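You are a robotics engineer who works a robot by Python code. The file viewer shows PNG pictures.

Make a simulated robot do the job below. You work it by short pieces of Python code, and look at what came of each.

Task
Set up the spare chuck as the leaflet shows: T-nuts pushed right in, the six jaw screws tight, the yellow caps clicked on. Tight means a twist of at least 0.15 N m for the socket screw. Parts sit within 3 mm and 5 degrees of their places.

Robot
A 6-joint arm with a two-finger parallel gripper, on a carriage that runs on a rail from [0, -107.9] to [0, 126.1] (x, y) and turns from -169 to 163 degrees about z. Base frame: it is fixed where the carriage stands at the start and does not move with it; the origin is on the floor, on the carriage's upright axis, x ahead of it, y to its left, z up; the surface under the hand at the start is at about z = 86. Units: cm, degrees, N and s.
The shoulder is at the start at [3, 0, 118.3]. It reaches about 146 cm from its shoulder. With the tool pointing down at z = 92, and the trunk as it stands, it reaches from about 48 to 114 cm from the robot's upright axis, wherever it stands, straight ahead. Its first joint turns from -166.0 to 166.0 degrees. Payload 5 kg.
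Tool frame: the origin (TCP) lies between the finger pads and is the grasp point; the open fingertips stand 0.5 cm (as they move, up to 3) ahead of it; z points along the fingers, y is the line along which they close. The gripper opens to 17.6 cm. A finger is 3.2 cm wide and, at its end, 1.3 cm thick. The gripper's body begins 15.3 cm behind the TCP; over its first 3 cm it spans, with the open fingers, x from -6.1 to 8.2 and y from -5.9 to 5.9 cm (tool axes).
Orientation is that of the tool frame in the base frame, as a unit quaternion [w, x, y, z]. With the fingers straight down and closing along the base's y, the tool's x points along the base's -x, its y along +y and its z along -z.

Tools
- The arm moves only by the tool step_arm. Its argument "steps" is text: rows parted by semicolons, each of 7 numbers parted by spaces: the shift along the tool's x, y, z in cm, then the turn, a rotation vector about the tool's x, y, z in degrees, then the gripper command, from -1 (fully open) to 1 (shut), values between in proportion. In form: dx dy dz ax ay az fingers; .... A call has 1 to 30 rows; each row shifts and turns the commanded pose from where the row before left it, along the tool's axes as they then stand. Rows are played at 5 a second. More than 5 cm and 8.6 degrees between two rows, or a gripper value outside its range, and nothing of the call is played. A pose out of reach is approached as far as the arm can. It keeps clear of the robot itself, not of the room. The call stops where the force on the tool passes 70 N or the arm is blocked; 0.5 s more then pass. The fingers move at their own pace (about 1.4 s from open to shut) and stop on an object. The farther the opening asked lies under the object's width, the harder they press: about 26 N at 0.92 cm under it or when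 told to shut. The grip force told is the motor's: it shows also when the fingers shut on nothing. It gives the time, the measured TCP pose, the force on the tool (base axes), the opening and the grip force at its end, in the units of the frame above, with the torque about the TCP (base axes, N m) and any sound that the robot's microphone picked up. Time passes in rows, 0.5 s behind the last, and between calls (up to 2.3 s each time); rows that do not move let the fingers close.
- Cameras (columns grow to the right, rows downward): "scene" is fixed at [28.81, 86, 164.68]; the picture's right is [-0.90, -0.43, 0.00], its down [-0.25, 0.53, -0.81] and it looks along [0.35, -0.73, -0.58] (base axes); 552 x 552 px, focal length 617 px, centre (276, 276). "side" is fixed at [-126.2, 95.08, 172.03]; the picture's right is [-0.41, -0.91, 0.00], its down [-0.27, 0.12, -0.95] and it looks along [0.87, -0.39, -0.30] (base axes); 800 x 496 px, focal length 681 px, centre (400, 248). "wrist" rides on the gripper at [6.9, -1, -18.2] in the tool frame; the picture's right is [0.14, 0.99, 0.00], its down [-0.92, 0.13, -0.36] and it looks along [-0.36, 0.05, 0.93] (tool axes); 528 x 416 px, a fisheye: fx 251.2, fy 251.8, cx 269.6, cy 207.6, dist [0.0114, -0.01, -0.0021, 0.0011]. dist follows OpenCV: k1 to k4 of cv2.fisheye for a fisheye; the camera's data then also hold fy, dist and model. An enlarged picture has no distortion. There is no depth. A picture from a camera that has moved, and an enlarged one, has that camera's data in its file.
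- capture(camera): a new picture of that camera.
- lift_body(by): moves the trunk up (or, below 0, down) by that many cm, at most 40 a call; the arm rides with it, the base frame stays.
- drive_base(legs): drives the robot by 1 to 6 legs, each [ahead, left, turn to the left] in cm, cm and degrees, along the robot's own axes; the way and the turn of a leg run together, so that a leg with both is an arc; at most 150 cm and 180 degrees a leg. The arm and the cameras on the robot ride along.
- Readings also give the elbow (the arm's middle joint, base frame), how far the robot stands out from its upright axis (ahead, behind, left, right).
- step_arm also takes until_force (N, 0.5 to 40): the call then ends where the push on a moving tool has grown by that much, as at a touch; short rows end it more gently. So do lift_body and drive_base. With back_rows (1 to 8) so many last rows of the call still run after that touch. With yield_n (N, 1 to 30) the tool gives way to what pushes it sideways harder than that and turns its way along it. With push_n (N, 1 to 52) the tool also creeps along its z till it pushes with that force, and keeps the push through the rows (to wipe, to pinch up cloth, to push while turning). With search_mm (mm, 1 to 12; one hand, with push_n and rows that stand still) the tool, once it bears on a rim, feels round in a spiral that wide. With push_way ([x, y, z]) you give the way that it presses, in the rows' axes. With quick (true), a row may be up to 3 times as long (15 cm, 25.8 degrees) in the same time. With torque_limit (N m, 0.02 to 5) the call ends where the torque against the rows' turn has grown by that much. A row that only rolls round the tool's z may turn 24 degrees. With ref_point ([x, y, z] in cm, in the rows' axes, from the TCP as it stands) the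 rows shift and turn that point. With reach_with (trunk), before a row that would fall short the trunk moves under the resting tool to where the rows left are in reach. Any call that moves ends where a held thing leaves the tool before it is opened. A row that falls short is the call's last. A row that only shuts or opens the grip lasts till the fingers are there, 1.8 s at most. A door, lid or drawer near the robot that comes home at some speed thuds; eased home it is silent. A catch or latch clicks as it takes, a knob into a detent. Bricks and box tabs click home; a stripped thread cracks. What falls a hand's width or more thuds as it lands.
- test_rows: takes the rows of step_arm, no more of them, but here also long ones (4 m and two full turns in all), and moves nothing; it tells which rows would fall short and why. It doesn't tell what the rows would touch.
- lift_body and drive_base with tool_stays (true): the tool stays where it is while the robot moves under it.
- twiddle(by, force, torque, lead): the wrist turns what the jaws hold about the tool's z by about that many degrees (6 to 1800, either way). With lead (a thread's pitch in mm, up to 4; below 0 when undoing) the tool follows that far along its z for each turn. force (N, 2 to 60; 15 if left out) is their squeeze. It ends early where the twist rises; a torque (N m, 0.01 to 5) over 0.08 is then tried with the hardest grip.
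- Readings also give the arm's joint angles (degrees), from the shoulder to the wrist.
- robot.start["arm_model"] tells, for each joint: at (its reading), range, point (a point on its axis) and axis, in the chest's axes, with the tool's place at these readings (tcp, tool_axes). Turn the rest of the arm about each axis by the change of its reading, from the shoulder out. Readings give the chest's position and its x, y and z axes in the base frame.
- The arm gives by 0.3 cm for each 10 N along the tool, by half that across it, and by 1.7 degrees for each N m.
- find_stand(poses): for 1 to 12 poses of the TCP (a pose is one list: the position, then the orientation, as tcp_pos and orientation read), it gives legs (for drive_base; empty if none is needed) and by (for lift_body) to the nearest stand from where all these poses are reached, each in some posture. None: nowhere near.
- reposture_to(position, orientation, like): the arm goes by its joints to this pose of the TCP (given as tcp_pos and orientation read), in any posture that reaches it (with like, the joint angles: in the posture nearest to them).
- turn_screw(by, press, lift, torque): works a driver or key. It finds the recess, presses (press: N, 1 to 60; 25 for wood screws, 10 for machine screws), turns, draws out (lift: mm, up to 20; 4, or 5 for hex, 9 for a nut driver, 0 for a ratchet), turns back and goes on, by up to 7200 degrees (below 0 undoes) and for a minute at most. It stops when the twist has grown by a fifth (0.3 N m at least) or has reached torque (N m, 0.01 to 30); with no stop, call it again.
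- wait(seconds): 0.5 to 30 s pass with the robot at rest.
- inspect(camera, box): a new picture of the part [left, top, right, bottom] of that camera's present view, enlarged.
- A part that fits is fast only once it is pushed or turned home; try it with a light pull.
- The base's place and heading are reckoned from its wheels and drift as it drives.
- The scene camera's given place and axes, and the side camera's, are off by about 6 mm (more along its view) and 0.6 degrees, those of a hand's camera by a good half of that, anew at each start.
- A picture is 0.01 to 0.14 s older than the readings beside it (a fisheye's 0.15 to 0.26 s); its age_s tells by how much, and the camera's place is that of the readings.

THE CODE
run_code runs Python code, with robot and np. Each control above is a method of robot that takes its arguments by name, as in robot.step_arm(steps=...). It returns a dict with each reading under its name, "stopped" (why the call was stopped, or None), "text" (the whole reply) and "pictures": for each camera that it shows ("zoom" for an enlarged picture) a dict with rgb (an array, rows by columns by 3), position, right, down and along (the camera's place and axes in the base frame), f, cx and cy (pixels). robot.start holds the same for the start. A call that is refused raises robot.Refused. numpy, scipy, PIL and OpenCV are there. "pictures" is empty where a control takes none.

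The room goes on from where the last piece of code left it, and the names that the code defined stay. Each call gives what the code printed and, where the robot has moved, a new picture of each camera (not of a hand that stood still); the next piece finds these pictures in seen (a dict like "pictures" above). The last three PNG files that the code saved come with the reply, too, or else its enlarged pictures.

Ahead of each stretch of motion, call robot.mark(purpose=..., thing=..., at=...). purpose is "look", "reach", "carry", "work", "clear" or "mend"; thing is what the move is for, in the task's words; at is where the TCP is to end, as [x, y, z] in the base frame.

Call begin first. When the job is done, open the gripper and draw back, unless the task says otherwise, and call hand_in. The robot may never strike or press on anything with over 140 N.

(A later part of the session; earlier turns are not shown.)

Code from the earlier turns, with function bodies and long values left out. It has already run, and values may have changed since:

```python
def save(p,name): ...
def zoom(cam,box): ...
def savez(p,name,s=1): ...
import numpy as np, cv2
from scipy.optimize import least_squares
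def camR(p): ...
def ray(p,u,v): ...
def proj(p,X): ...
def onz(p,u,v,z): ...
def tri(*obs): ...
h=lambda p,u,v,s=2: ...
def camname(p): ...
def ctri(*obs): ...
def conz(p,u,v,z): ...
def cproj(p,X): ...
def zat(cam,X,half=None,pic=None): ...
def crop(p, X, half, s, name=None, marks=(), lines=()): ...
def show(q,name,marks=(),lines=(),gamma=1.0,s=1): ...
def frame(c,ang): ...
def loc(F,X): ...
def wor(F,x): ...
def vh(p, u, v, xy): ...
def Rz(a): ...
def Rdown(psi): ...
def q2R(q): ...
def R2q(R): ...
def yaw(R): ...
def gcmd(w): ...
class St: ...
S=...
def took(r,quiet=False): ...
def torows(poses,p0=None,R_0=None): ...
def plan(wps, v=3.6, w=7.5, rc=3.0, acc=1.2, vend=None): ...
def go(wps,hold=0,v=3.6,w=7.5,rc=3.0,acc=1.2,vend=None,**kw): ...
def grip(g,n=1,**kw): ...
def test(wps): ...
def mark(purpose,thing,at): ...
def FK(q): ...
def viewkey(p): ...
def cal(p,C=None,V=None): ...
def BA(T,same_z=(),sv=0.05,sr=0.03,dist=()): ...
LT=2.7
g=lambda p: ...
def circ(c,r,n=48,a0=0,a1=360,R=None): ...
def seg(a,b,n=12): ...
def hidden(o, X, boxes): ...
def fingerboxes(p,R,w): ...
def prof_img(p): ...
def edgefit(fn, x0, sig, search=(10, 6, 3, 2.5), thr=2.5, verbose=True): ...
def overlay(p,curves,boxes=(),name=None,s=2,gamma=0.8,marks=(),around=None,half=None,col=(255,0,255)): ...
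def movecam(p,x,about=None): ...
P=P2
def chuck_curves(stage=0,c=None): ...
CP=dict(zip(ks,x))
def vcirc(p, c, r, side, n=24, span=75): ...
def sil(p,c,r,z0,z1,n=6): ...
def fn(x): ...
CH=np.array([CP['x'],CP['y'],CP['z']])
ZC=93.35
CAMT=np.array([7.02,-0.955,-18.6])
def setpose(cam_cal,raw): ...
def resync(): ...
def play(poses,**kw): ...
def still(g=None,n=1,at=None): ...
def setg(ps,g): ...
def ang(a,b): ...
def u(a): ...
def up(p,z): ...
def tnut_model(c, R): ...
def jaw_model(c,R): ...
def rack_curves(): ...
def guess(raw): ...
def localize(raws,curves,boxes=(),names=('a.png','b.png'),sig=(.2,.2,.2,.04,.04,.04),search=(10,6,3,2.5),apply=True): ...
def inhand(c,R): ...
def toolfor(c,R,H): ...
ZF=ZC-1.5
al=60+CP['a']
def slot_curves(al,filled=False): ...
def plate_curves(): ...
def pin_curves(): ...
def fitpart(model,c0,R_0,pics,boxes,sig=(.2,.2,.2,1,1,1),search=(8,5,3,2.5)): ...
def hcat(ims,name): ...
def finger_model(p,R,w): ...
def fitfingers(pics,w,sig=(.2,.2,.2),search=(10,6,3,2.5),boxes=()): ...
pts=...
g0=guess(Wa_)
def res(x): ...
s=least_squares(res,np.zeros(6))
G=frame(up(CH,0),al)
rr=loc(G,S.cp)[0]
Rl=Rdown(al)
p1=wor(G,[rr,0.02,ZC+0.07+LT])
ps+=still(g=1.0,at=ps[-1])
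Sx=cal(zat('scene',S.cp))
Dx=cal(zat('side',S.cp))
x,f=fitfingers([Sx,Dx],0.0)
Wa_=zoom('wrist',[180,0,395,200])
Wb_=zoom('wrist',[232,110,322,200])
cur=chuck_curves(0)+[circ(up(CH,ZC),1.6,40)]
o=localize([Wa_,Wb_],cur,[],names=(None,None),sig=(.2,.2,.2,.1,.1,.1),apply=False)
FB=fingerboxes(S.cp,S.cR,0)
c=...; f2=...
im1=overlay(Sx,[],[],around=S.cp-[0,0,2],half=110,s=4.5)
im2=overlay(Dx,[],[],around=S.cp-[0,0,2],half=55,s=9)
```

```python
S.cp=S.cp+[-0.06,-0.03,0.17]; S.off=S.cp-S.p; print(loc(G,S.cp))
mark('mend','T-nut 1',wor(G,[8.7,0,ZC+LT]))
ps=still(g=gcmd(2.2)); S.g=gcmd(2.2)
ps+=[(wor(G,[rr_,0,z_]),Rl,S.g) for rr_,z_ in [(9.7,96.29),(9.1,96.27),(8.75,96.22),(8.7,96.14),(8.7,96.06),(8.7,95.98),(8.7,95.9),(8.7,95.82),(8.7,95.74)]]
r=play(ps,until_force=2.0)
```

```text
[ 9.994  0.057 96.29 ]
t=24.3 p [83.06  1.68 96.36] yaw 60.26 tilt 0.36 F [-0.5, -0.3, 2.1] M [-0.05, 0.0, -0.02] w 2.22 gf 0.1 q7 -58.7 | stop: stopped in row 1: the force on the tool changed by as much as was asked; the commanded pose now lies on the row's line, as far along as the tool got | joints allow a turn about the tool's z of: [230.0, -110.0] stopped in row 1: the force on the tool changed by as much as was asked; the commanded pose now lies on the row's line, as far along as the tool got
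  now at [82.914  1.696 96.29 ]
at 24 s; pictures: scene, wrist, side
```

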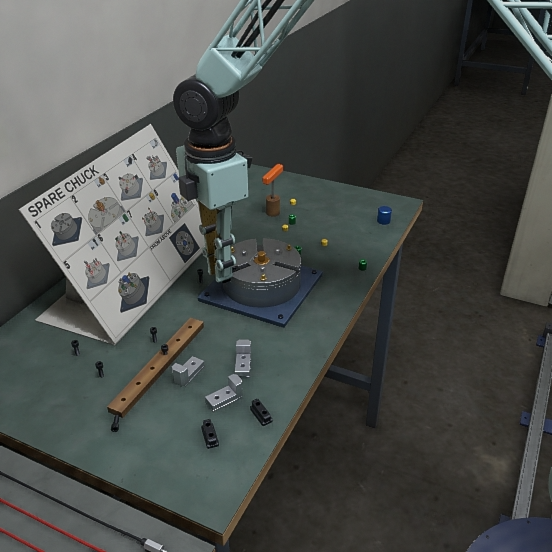

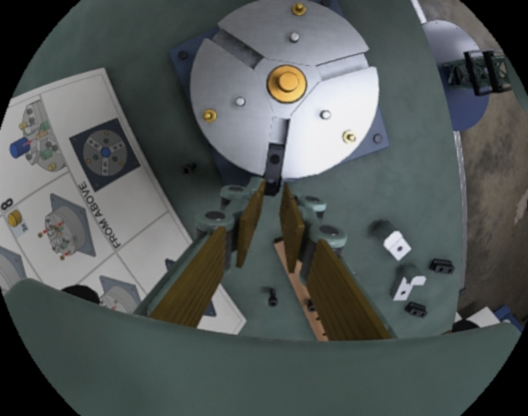

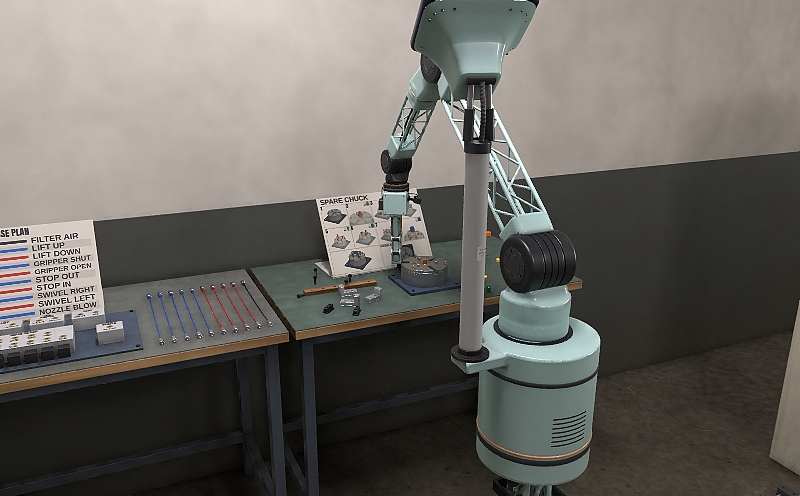

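```python
Sx=cal(zat('scene',S.cp)); Dx=cal(zat('side',S.cp))
x,f=fitfingers([Sx],2.22,sig=(.1,.1,.1),search=(6,3,2.5))
Wa_=zoom('wrist',[180,0,395,200]); Wb_=zoom('wrist',[232,120,322,210])
o=localize([Wa_,Wb_],cur,[],names=(None,'b.png'),sig=(.2,.2,.2,.1,.1,.1),apply=False)
im1=overlay(*f[0],around=S.cp-[0,0,1],half=130,s=4); im2=overlay(Dx,[],[],around=S.cp-[0,0,2],half=55,s=9); hcat([im1,im2],'c.png')
```

```text
fit n=45 inl=0.47 med=0.80px x [-0.033  0.025 -0.091] sd [0.044 0.068 0.056]
fit n=360 inl=0.69 med=0.47px x [-0.144 -0.074 -0.027  0.005 -0.217  0.32 ] sd [0.023 0.025 0.007 0.062 0.058 0.021]
at 24 s; pictures: b.png
```

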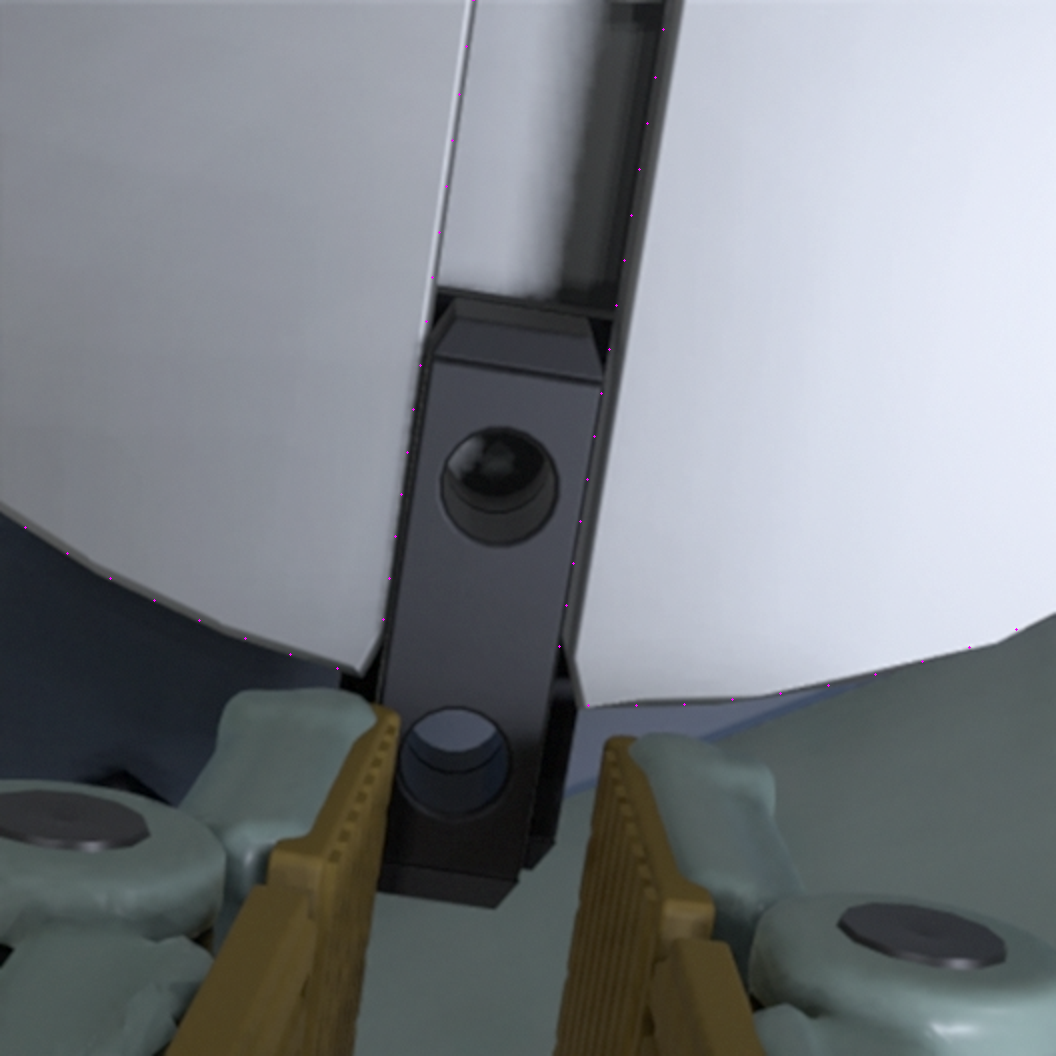

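```python
print(loc(G,S.cp))
ps=[(wor(G,[rr_,0.03,z_]),Rl,gcmd(2.2)) for rr_,z_ in [(9.85,96.42),(9.4,96.44),(8.95,96.38),(8.75,96.27),(8.7,96.17),(8.7,96.08),(8.7,95.99),(8.7,95.9),(8.7,95.81),(8.7,95.72)]]
r=play(ps,until_force=3.0)
```

```text
[ 9.963  0.051 96.29 ]
t=25.9 p [82.48  0.73 96.25] yaw 60.41 tilt 0.16 F [-1.0, 0.0, -0.6] M [-0.01, 0.03, 0.01] w 2.2 gf 0.0 q7 -59.5 | stop: stopped in row 6: the force on the tool changed by as much as was asked; the commanded pose now lies on the row's line, as far along as the tool got | joints allow a turn about the tool's z of: [230.0, -110.0] stopped in row 6: the force on the tool changed by as much as was asked; the commanded pose now lies on the row's line, as far along as the tool got
  now at [82.375  0.715 96.322]
at 26 s; pictures: scene, wrist, side
```

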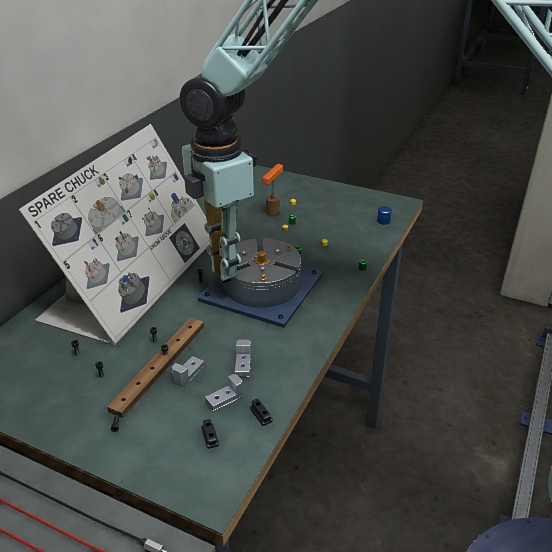

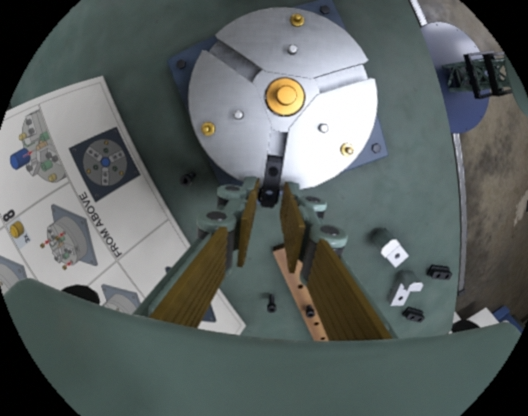

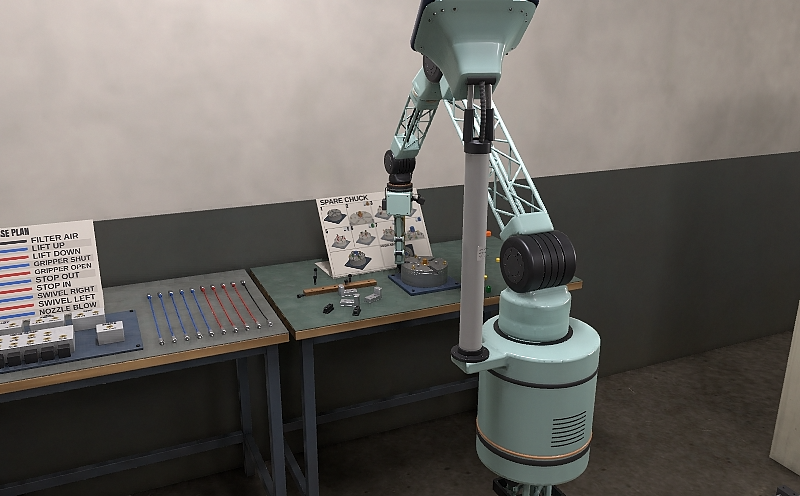

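```python
Sx=cal(zat('scene',S.cp)); Dx=cal(zat('side',S.cp))
x,f=fitfingers([Sx],2.2,sig=(.05,.05,.2),search=(10,6,3,2.5))
Wa_=zoom('wrist',[180,0,395,200]); Wb_=zoom('wrist',[232,120,322,210])
o=localize([Wa_,Wb_],cur,[],names=(None,'b.png'),sig=(.2,.2,.2,.1,.1,.1),apply=False)
im1=overlay(*f[0],around=S.cp-[0,0,1],half=130,s=4); im2=overlay(Dx,[],[],around=S.cp-[0,0,2],half=55,s=9); hcat([im1,im2],'c2.png')
```

```text
fit n=48 inl=0.54 med=0.60px x [-0.013  0.014 -0.202] sd [0.027 0.041 0.034]
fit n=340 inl=0.63 med=0.49px x [-0.017 -0.094 -0.165  0.017  0.064  0.119] sd [0.024 0.028 0.007 0.067 0.061 0.026]
at 26 s; pictures: b.png
```

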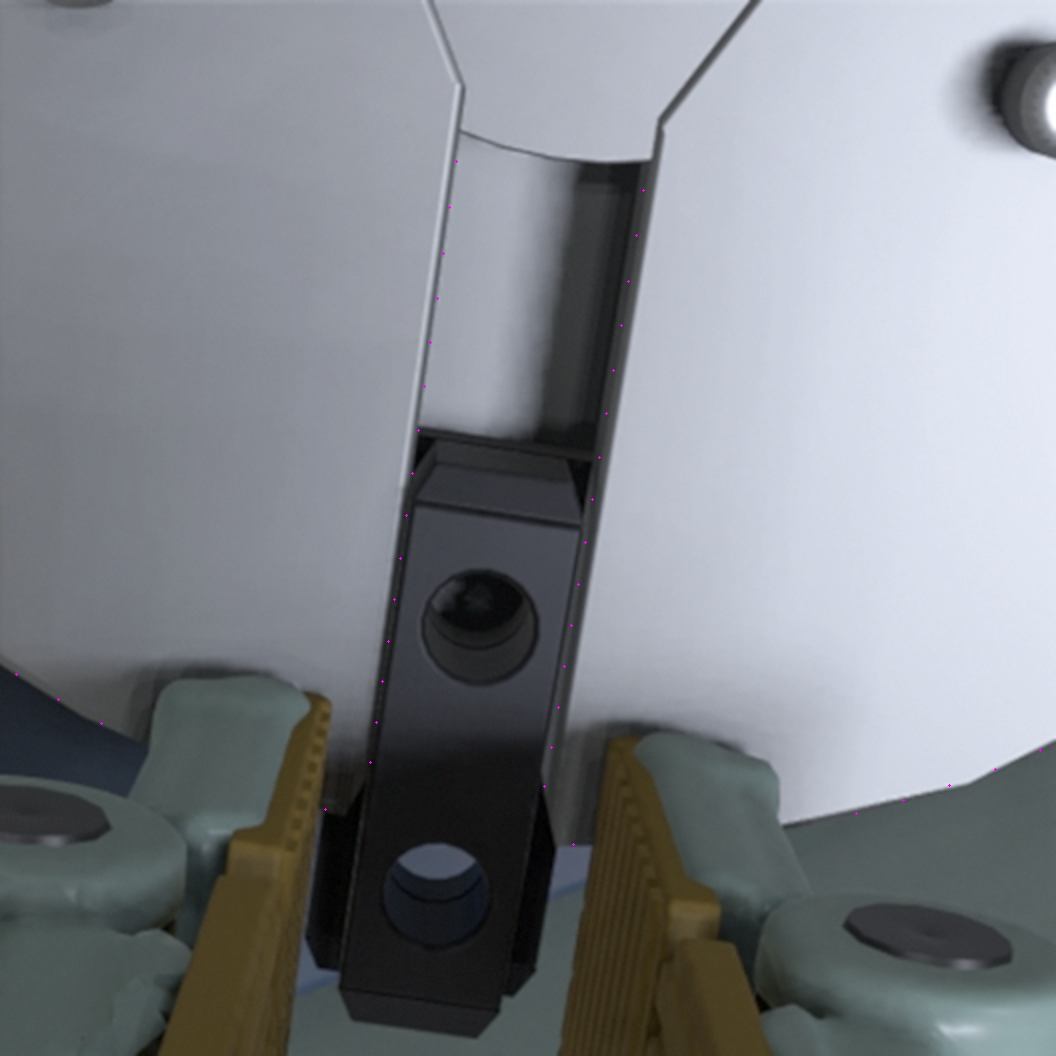

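```python
S.cp=S.cp+[0.0,-0.05,-0.17]; S.off=S.cp-S.p; print(loc(G,S.cp))
mark('work','T-nut 1',wor(G,[6.3,0,ZC+LT]))
p1=wor(G,[loc(G,S.cp)[0],0.0,S.cp[2]-0.09])
r=play([(p1,Rl,gcmd(2.2)),(p1,Rl,gcmd(2.2)),(p1,Rl,gcmd(0.8))])
```

```text
[ 8.801  0.005 96.152]
t=27.2 p [82.39  0.69 96.26] yaw 60.41 tilt 0.16 F [-0.5, 0.7, 5.6] M [-0.02, 0.03, -0.02] w 1.25 gf 10.2 q7 -59.7 | stop: None | mean force: [-0.28, 0.74, 4.04] joints allow a turn about the tool's z of: [230.0, -110.0]
at 27 s; pictures: scene, wrist, side
```

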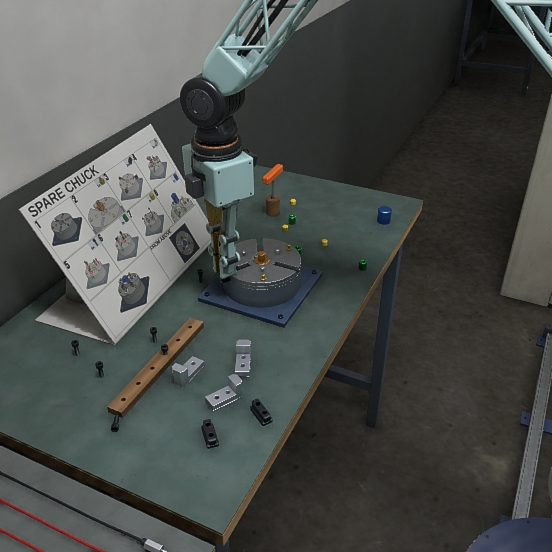

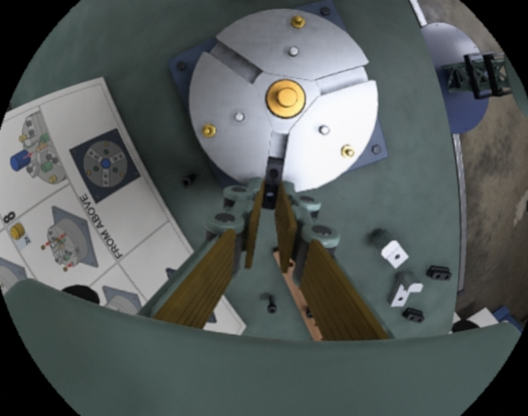

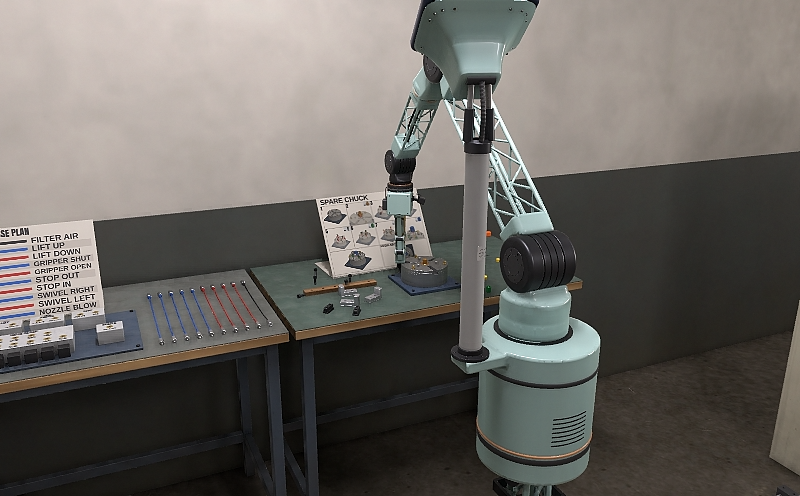

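```python
z=S.cp[2]+0.17; r0=loc(G,S.cp)[0]
ps=[(wor(G,[r0-0.03,0,z]),Rl,S.g)]+[(wor(G,[r0-d,0,z]),Rl,S.g) for d in (0.25,0.6,1.0,1.4,1.8,2.1,2.3,2.45,2.6,2.75,2.9)]
r=play(ps,until_force=6.0)
```

```text
t=28.0 p [82.43  0.57 96.3 ] yaw 60.41 tilt 0.16 F [-0.4, 0.0, 1.0] M [0.03, 0.05, -0.04] w 0.81 gf 0.0 q7 -59.7 | stop: stopped in row 2: the held thing left the tool; the commanded pose is now the measured one | joints allow a turn about the tool's z of: [230.0, -110.0] stopped in row 2: the held thing left the tool; the commanded pose is now the measured one
  now at [82.325  0.505 96.202]
at 28 s; pictures: scene, wrist, side
```

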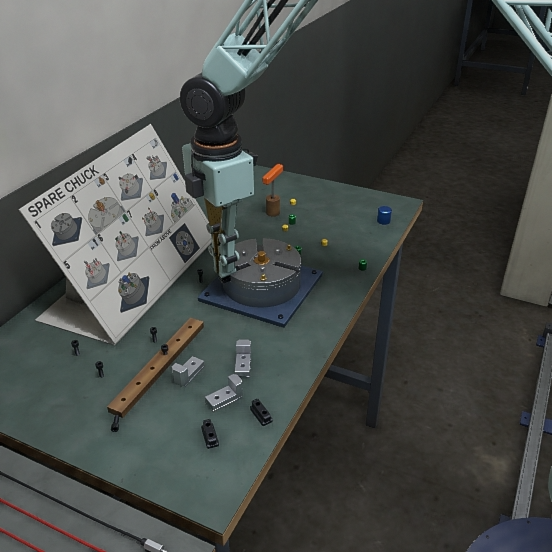

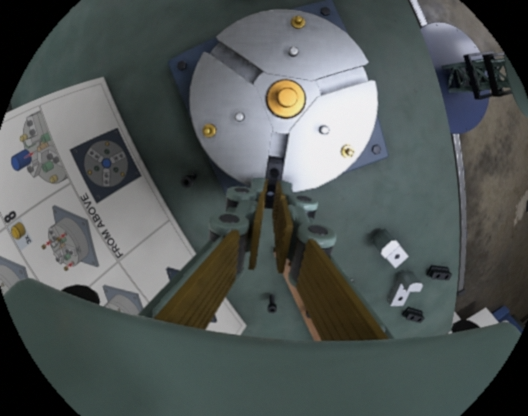

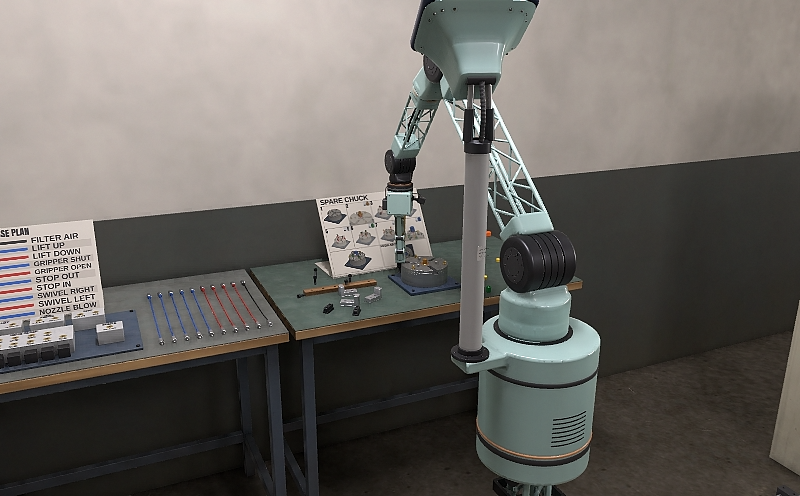

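```python
r0=loc(G,S.cp)[0]; z=S.cp[2]; print(r0,z)
mark('work','T-nut 1',wor(G,[r0-2.8,0,z]))
ps=[(wor(G,[r0-d,0,z-0.08]),Rl,gcmd(0.8)) for d in (0,0.1,0.35,0.7,1.05,1.4,1.75,2.05,2.3,2.5,2.65,2.8)]
r=play(ps,push_n=4)
```

```text
8.637626803988132 96.20203561579068
t=30.7 p [81.   -1.72 96.4 ] yaw 59.85 tilt 0.11 F [0.9, 2.3, 5.4] M [0.09, -0.07, -0.02] w 0.81 gf 0.1 q7 -61.2 | stop: None | joints allow a turn about the tool's z of: [230.0, -110.0]
at 31 s; pictures: scene, wrist, side
```

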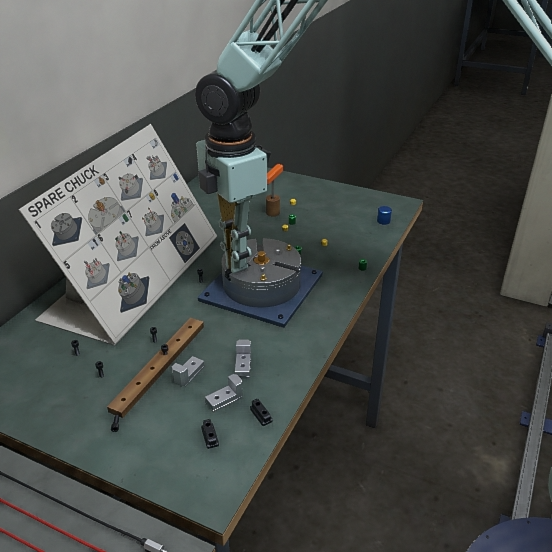

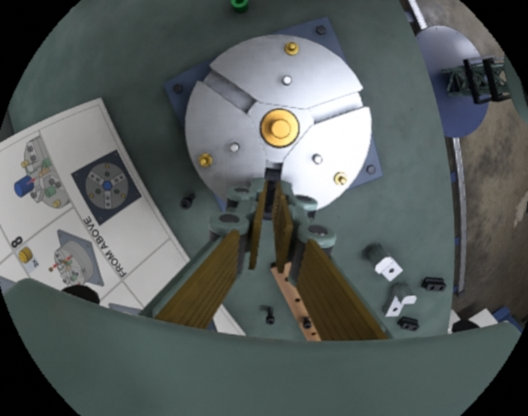

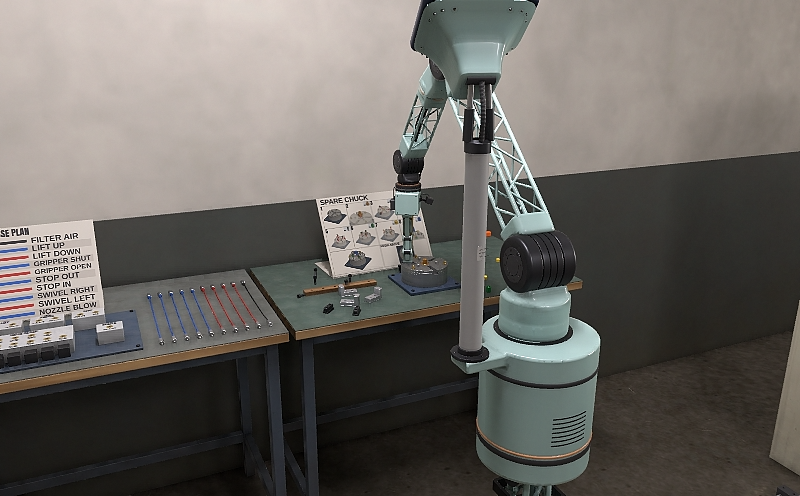

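```python
Wa_=zoom('wrist',[175,20,385,230]); Wb_=zoom('wrist',[230,120,320,210])
o=localize([Wa_,Wb_],cur,[],names=(None,None),sig=(.2,.2,.2,.1,.1,.1),apply=False)
L,B=tnut_model(up(CH+5.2*u(al),ZF),Rz(al))
overlay(o[1],L,B+fingerboxes(S.cp,S.cR,0.8),name='b.png',gamma=0.6)
Sx=cal(zat('scene',S.cp)); overlay(Sx,L,B+fingerboxes(S.cp,S.cR,0.8),around=S.cp-[0,0,2],half=130,s=4,name='a.png')
```

```text
fit n=304 inl=0.66 med=0.48px x [ 0.063  0.018 -0.07   0.098 -0.017  0.187] sd [0.026 0.028 0.006 0.069 0.064 0.029]
at 31 s; pictures: b.png, a.png
```

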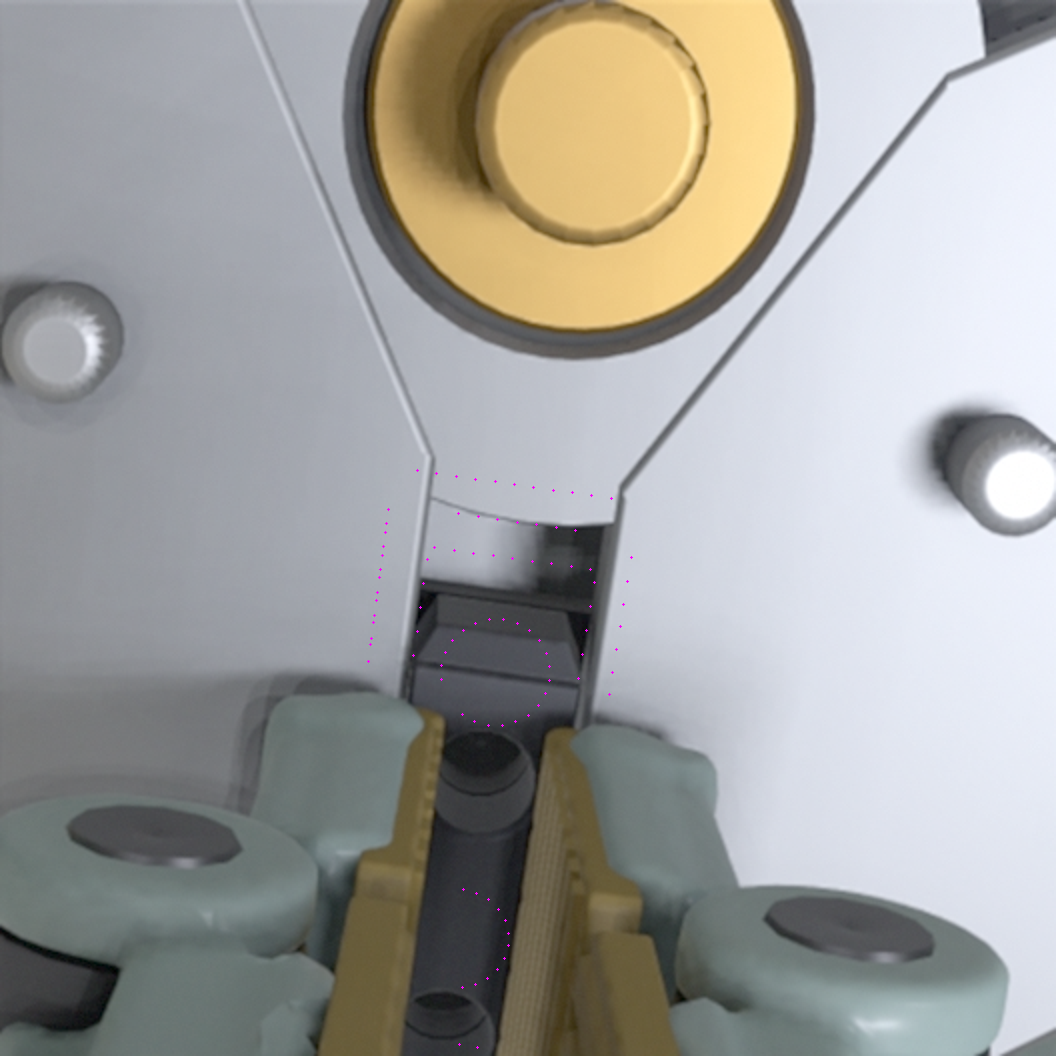

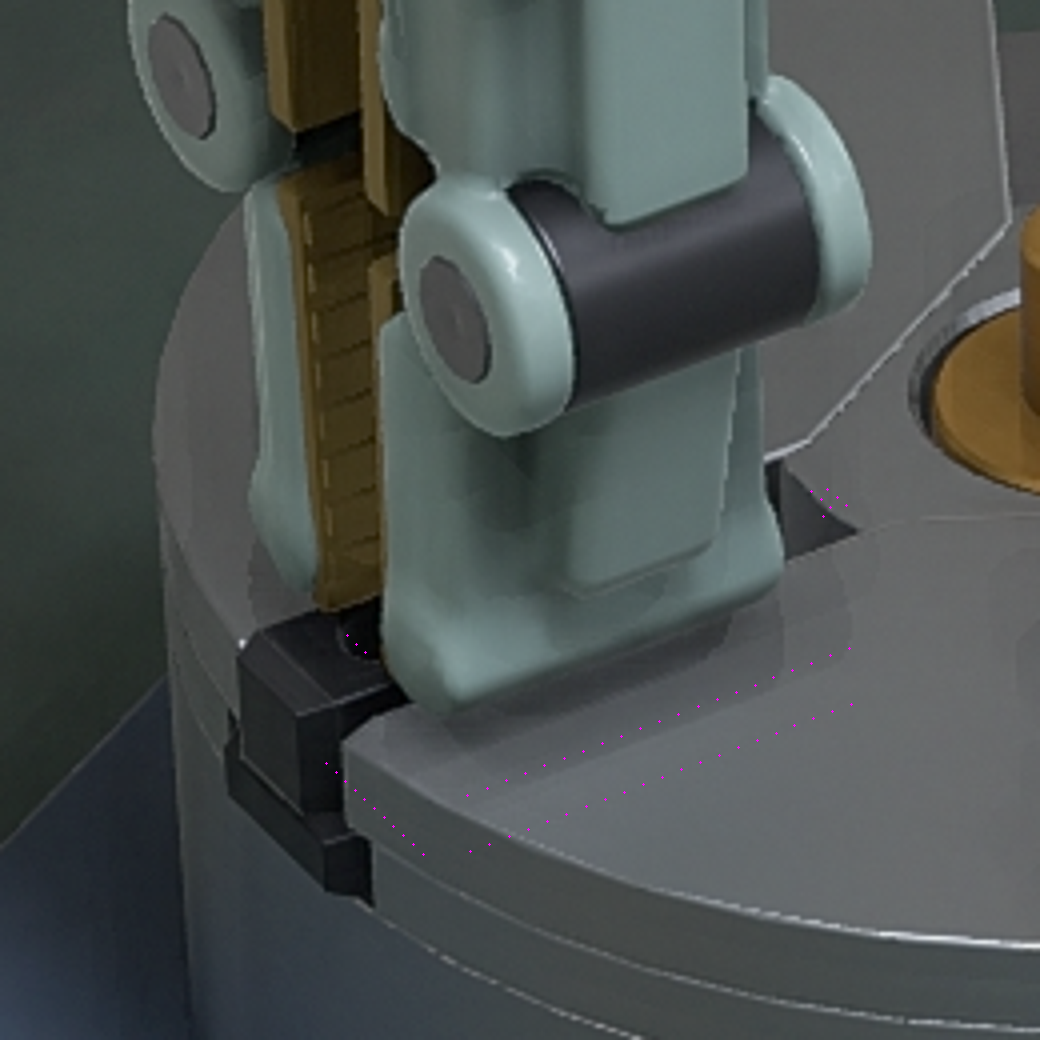

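```python
r0=loc(G,S.cp)[0]; z=S.cp[2]; print(r0,z)
mark('work','T-nut 1',wor(G,[r0-1.4,0,z]))
ps=[(wor(G,[r0-d,0,z]),Rl,gcmd(0.8)) for d in (0.15,0.4,0.65,0.9,1.1,1.3,1.45,1.45,1.45)]
r=play(ps,push_n=5)
Wa_=zoom('wrist',[175,30,385,240]); Wb_=zoom('wrist',[230,130,320,220])
o=localize([Wa_,Wb_],cur,[],names=(None,None),sig=(.2,.2,.2,.1,.1,.1),apply=False)
L,B=tnut_model(up(CH+5.2*u(al),ZF),Rz(al))
overlay(o[1],L,B+fingerboxes(S.cp,S.cR,0.8),name='b.png',gamma=0.6)
Sx=cal(zat('scene',S.cp)); overlay(Sx,L,B+fingerboxes(S.cp,S.cR,0.8),around=S.cp-[0,0,2],half=130,s=4,name='a.png')
```

```text
5.939612948288696 96.30203561579069
t=32.7 p [80.37 -3.13 96.39] yaw 60.41 tilt 0.11 F [0.8, 1.6, 5.2] M [0.07, 0.0, 0.01] w 0.81 gf 0.0 q7 -62.8 | stop: None | mean force: [0.08, 2.05, 5.0] joints allow a turn about the tool's z of: [230.0, -110.0]
fit n=297 inl=0.66 med=0.48px x [-0.001 -0.032 -0.07   0.089 -0.033  0.232] sd [0.026 0.027 0.007 0.069 0.066 0.029]
at 33 s; pictures: scene, wrist, side, b.png, a.png
```

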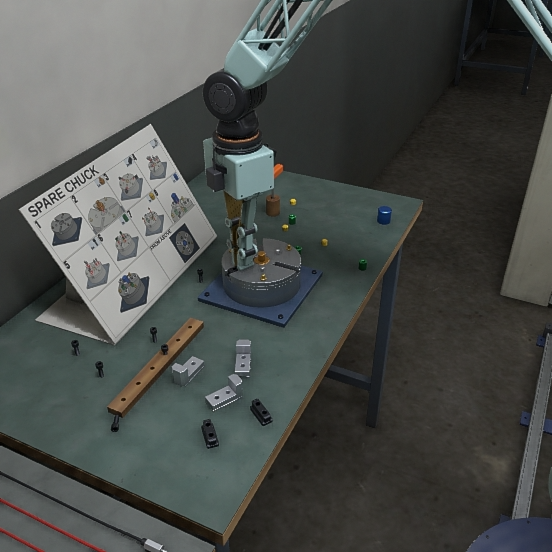

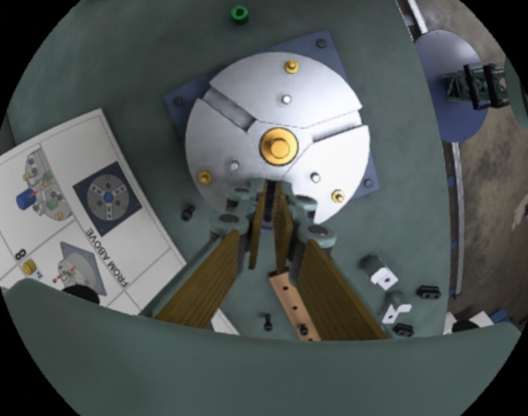

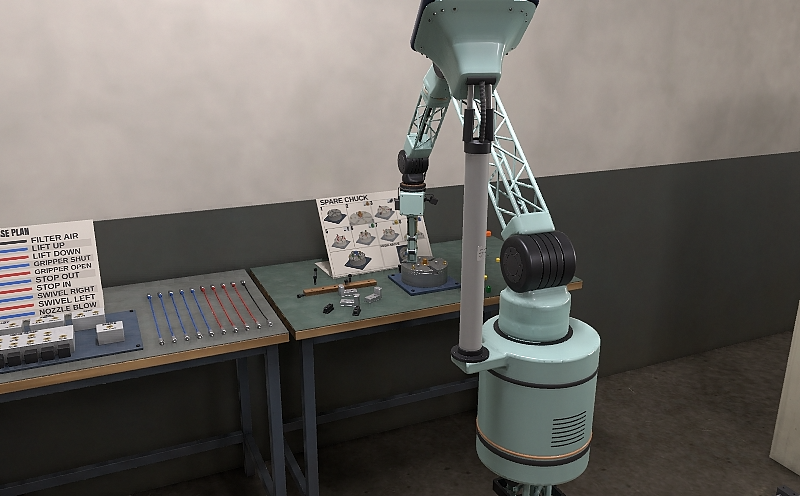

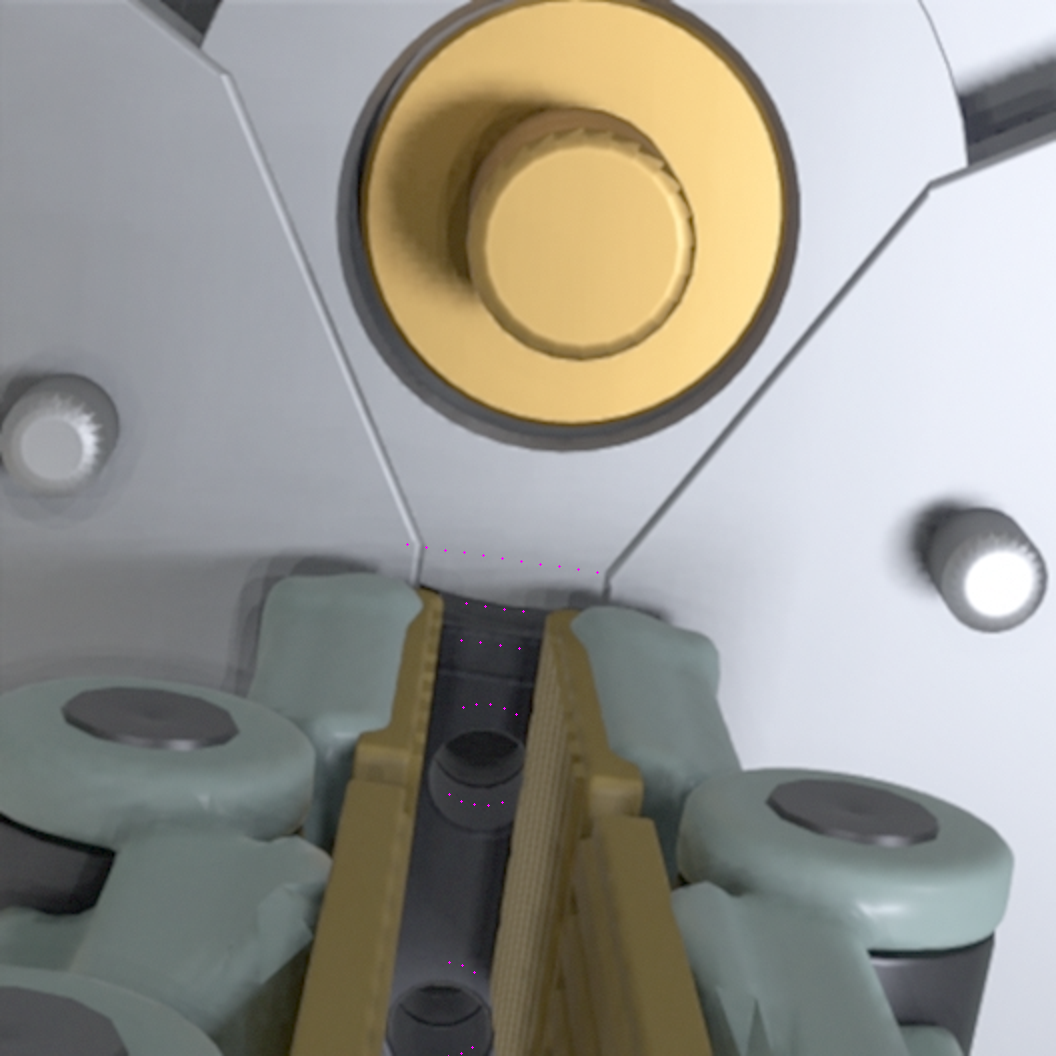

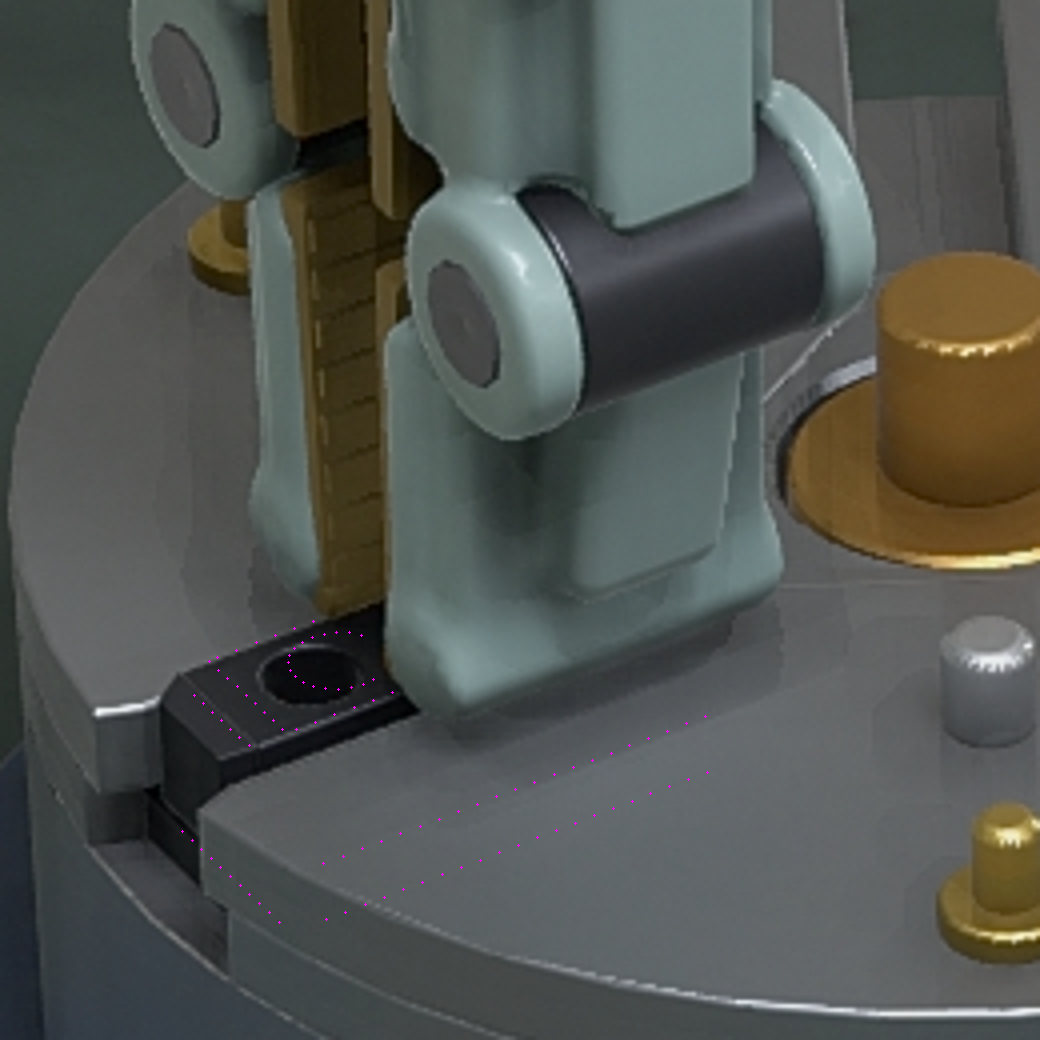

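```python
src=np.float32([(657,457),(838,755),(661,941),(468,632)]); dst=np.float32([(1,1),(1,-1),(-1,-1),(-1,1)])*9.87
Hh=cv2.getPerspectiveTransform(src,dst)
for n,uv in dict(s1=(678,596),s2=(671,630),s3=(576,697),s4=(604,696),s5=(698,761),s6=(718,793),y1=(592,589),y2=(745,694),y3=(636,805),g1=(620,633),g2=(710,695),g3=(645,760),b=(659,697)).items():
    q=cv2.perspectiveTransform(np.float32([[uv]]),Hh)[0,0]; print(n,q,np.hypot(*q),np.degrees(np.arctan2(q[1],q[0])))
Dx=cal(zat('side',S.cp))
def tn_in_slot(c,R):
    L,B=tnut_model(c,R); keep=[l for l in L if l[:,2].min()>ZC]; return keep,B
c,R,f2=fitpart(tn_in_slot,up(CH+5.45*u(al),ZF),Rz(al),[o[1],Sx,Dx],fingerboxes(S.cp,S.cR,0.8),sig=(.2,.2,.02,.1,.1,.5)); print(loc(G,c))
```

```text
s1 [5.445 3.298] 6.365769 31.200233
s2 [3.538 2.183] 4.157381 31.675287
s3 [-5.544  3.202] 6.4021735 149.99353
s4 [-3.673  2.152] 4.257392 149.63097
s5 [-0.088 -4.226] 4.226439 -91.19816
s6 [-0.069 -6.339] 6.3396263 -90.619484
y1 [-0.094  6.939] 6.9401164 90.773186
y2 [ 5.939 -3.435] 6.8607025 -30.047152
y3 [-6.003 -3.475] 6.936381 -149.93965
g1 [-0.033  4.07 ] 4.070329 90.46742
g2 [ 3.482 -2.04 ] 4.0350223 -30.36358
g3 [-3.582 -2.039] 4.1213117 -150.35306
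b [-0.061 -0.062] 0.08708903 -134.17645
fit n=110 inl=0.82 med=0.36px x [-0.012  0.023 -0.029 -0.003 -0.024  0.329] sd [0.01  0.009 0.007 0.098 0.098 0.388]
part at [80.697 -2.22  91.821] axis 60.44 lean [-0.024  0.003]
[ 5.464  0.022 91.821]
at 33 s; pictures: 111_zoom.png
```

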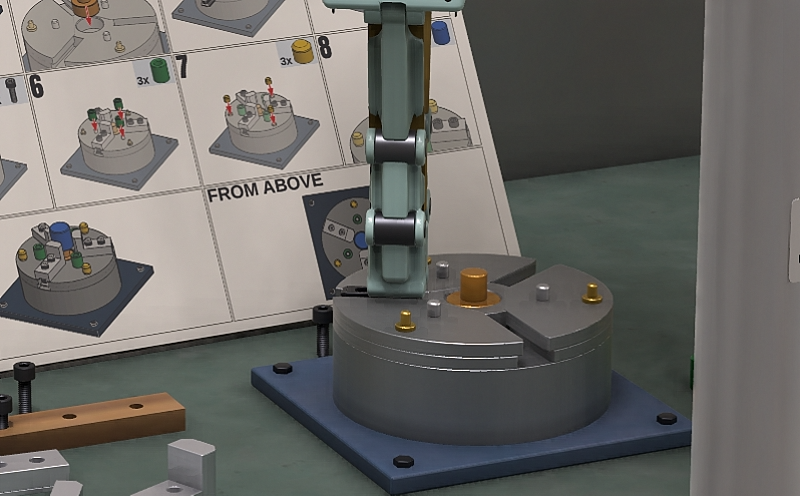

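```python
r0=loc(G,S.cp)[0]; z=S.cp[2]; print(r0,z)
mark('work','T-nut 1',wor(G,[r0-0.7,0,z]))
ps=[(wor(G,[r0-d,0,z]),Rl,gcmd(0.8)) for d in (0.15,0.35,0.55,0.7,0.75,0.75)]
r=play(ps,push_n=5)
Wa_=zoom('wrist',[175,30,385,240]); Wb_=zoom('wrist',[230,130,320,220])
o=localize([Wa_,Wb_],cur,[],names=(None,None),sig=(.2,.2,.2,.1,.1,.1),apply=False)
Sx=cal(zat('scene',S.cp)); Dx=cal(zat('side',S.cp))
c,R,f2=fitpart(tn_in_slot,up(CH+5.35*u(al),ZF-.02),Rz(al),[o[1],Sx,Dx],fingerboxes(S.cp,S.cR,0.8),sig=(.2,.2,.02,.1,.1,.5)); print(loc(G,c))
overlay(*f2[0],name='b.png',gamma=0.6); overlay(*f2[1],around=S.cp-[0,0,2],half=130,s=4,name='a.png')
```

```text
4.403213926363041 96.29203561579068
t=34.1 p [79.93 -3.63 96.37] yaw 59.85 tilt 0.23 F [1.2, 2.1, 5.4] M [0.09, -0.05, -0.01] w 0.81 gf 0.0 q7 -62.8 | stop: None | joints allow a turn about the tool's z of: [230.0, -110.0]
fit n=306 inl=0.63 med=0.46px x [ 0.045 -0.059 -0.06   0.064 -0.069  0.204] sd [0.027 0.027 0.007 0.07  0.067 0.028]
fit n=120 inl=0.87 med=0.41px x [-0.069 -0.006 -0.    -0.004 -0.034 -0.404] sd [0.006 0.007 0.006 0.097 0.098 0.275]
part at [80.591 -2.336 91.83 ] axis 59.71 lean [-0.034  0.004]
[ 5.31   0.056 91.83 ]
at 34 s; pictures: scene, wrist, side, b.png, a.png
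```

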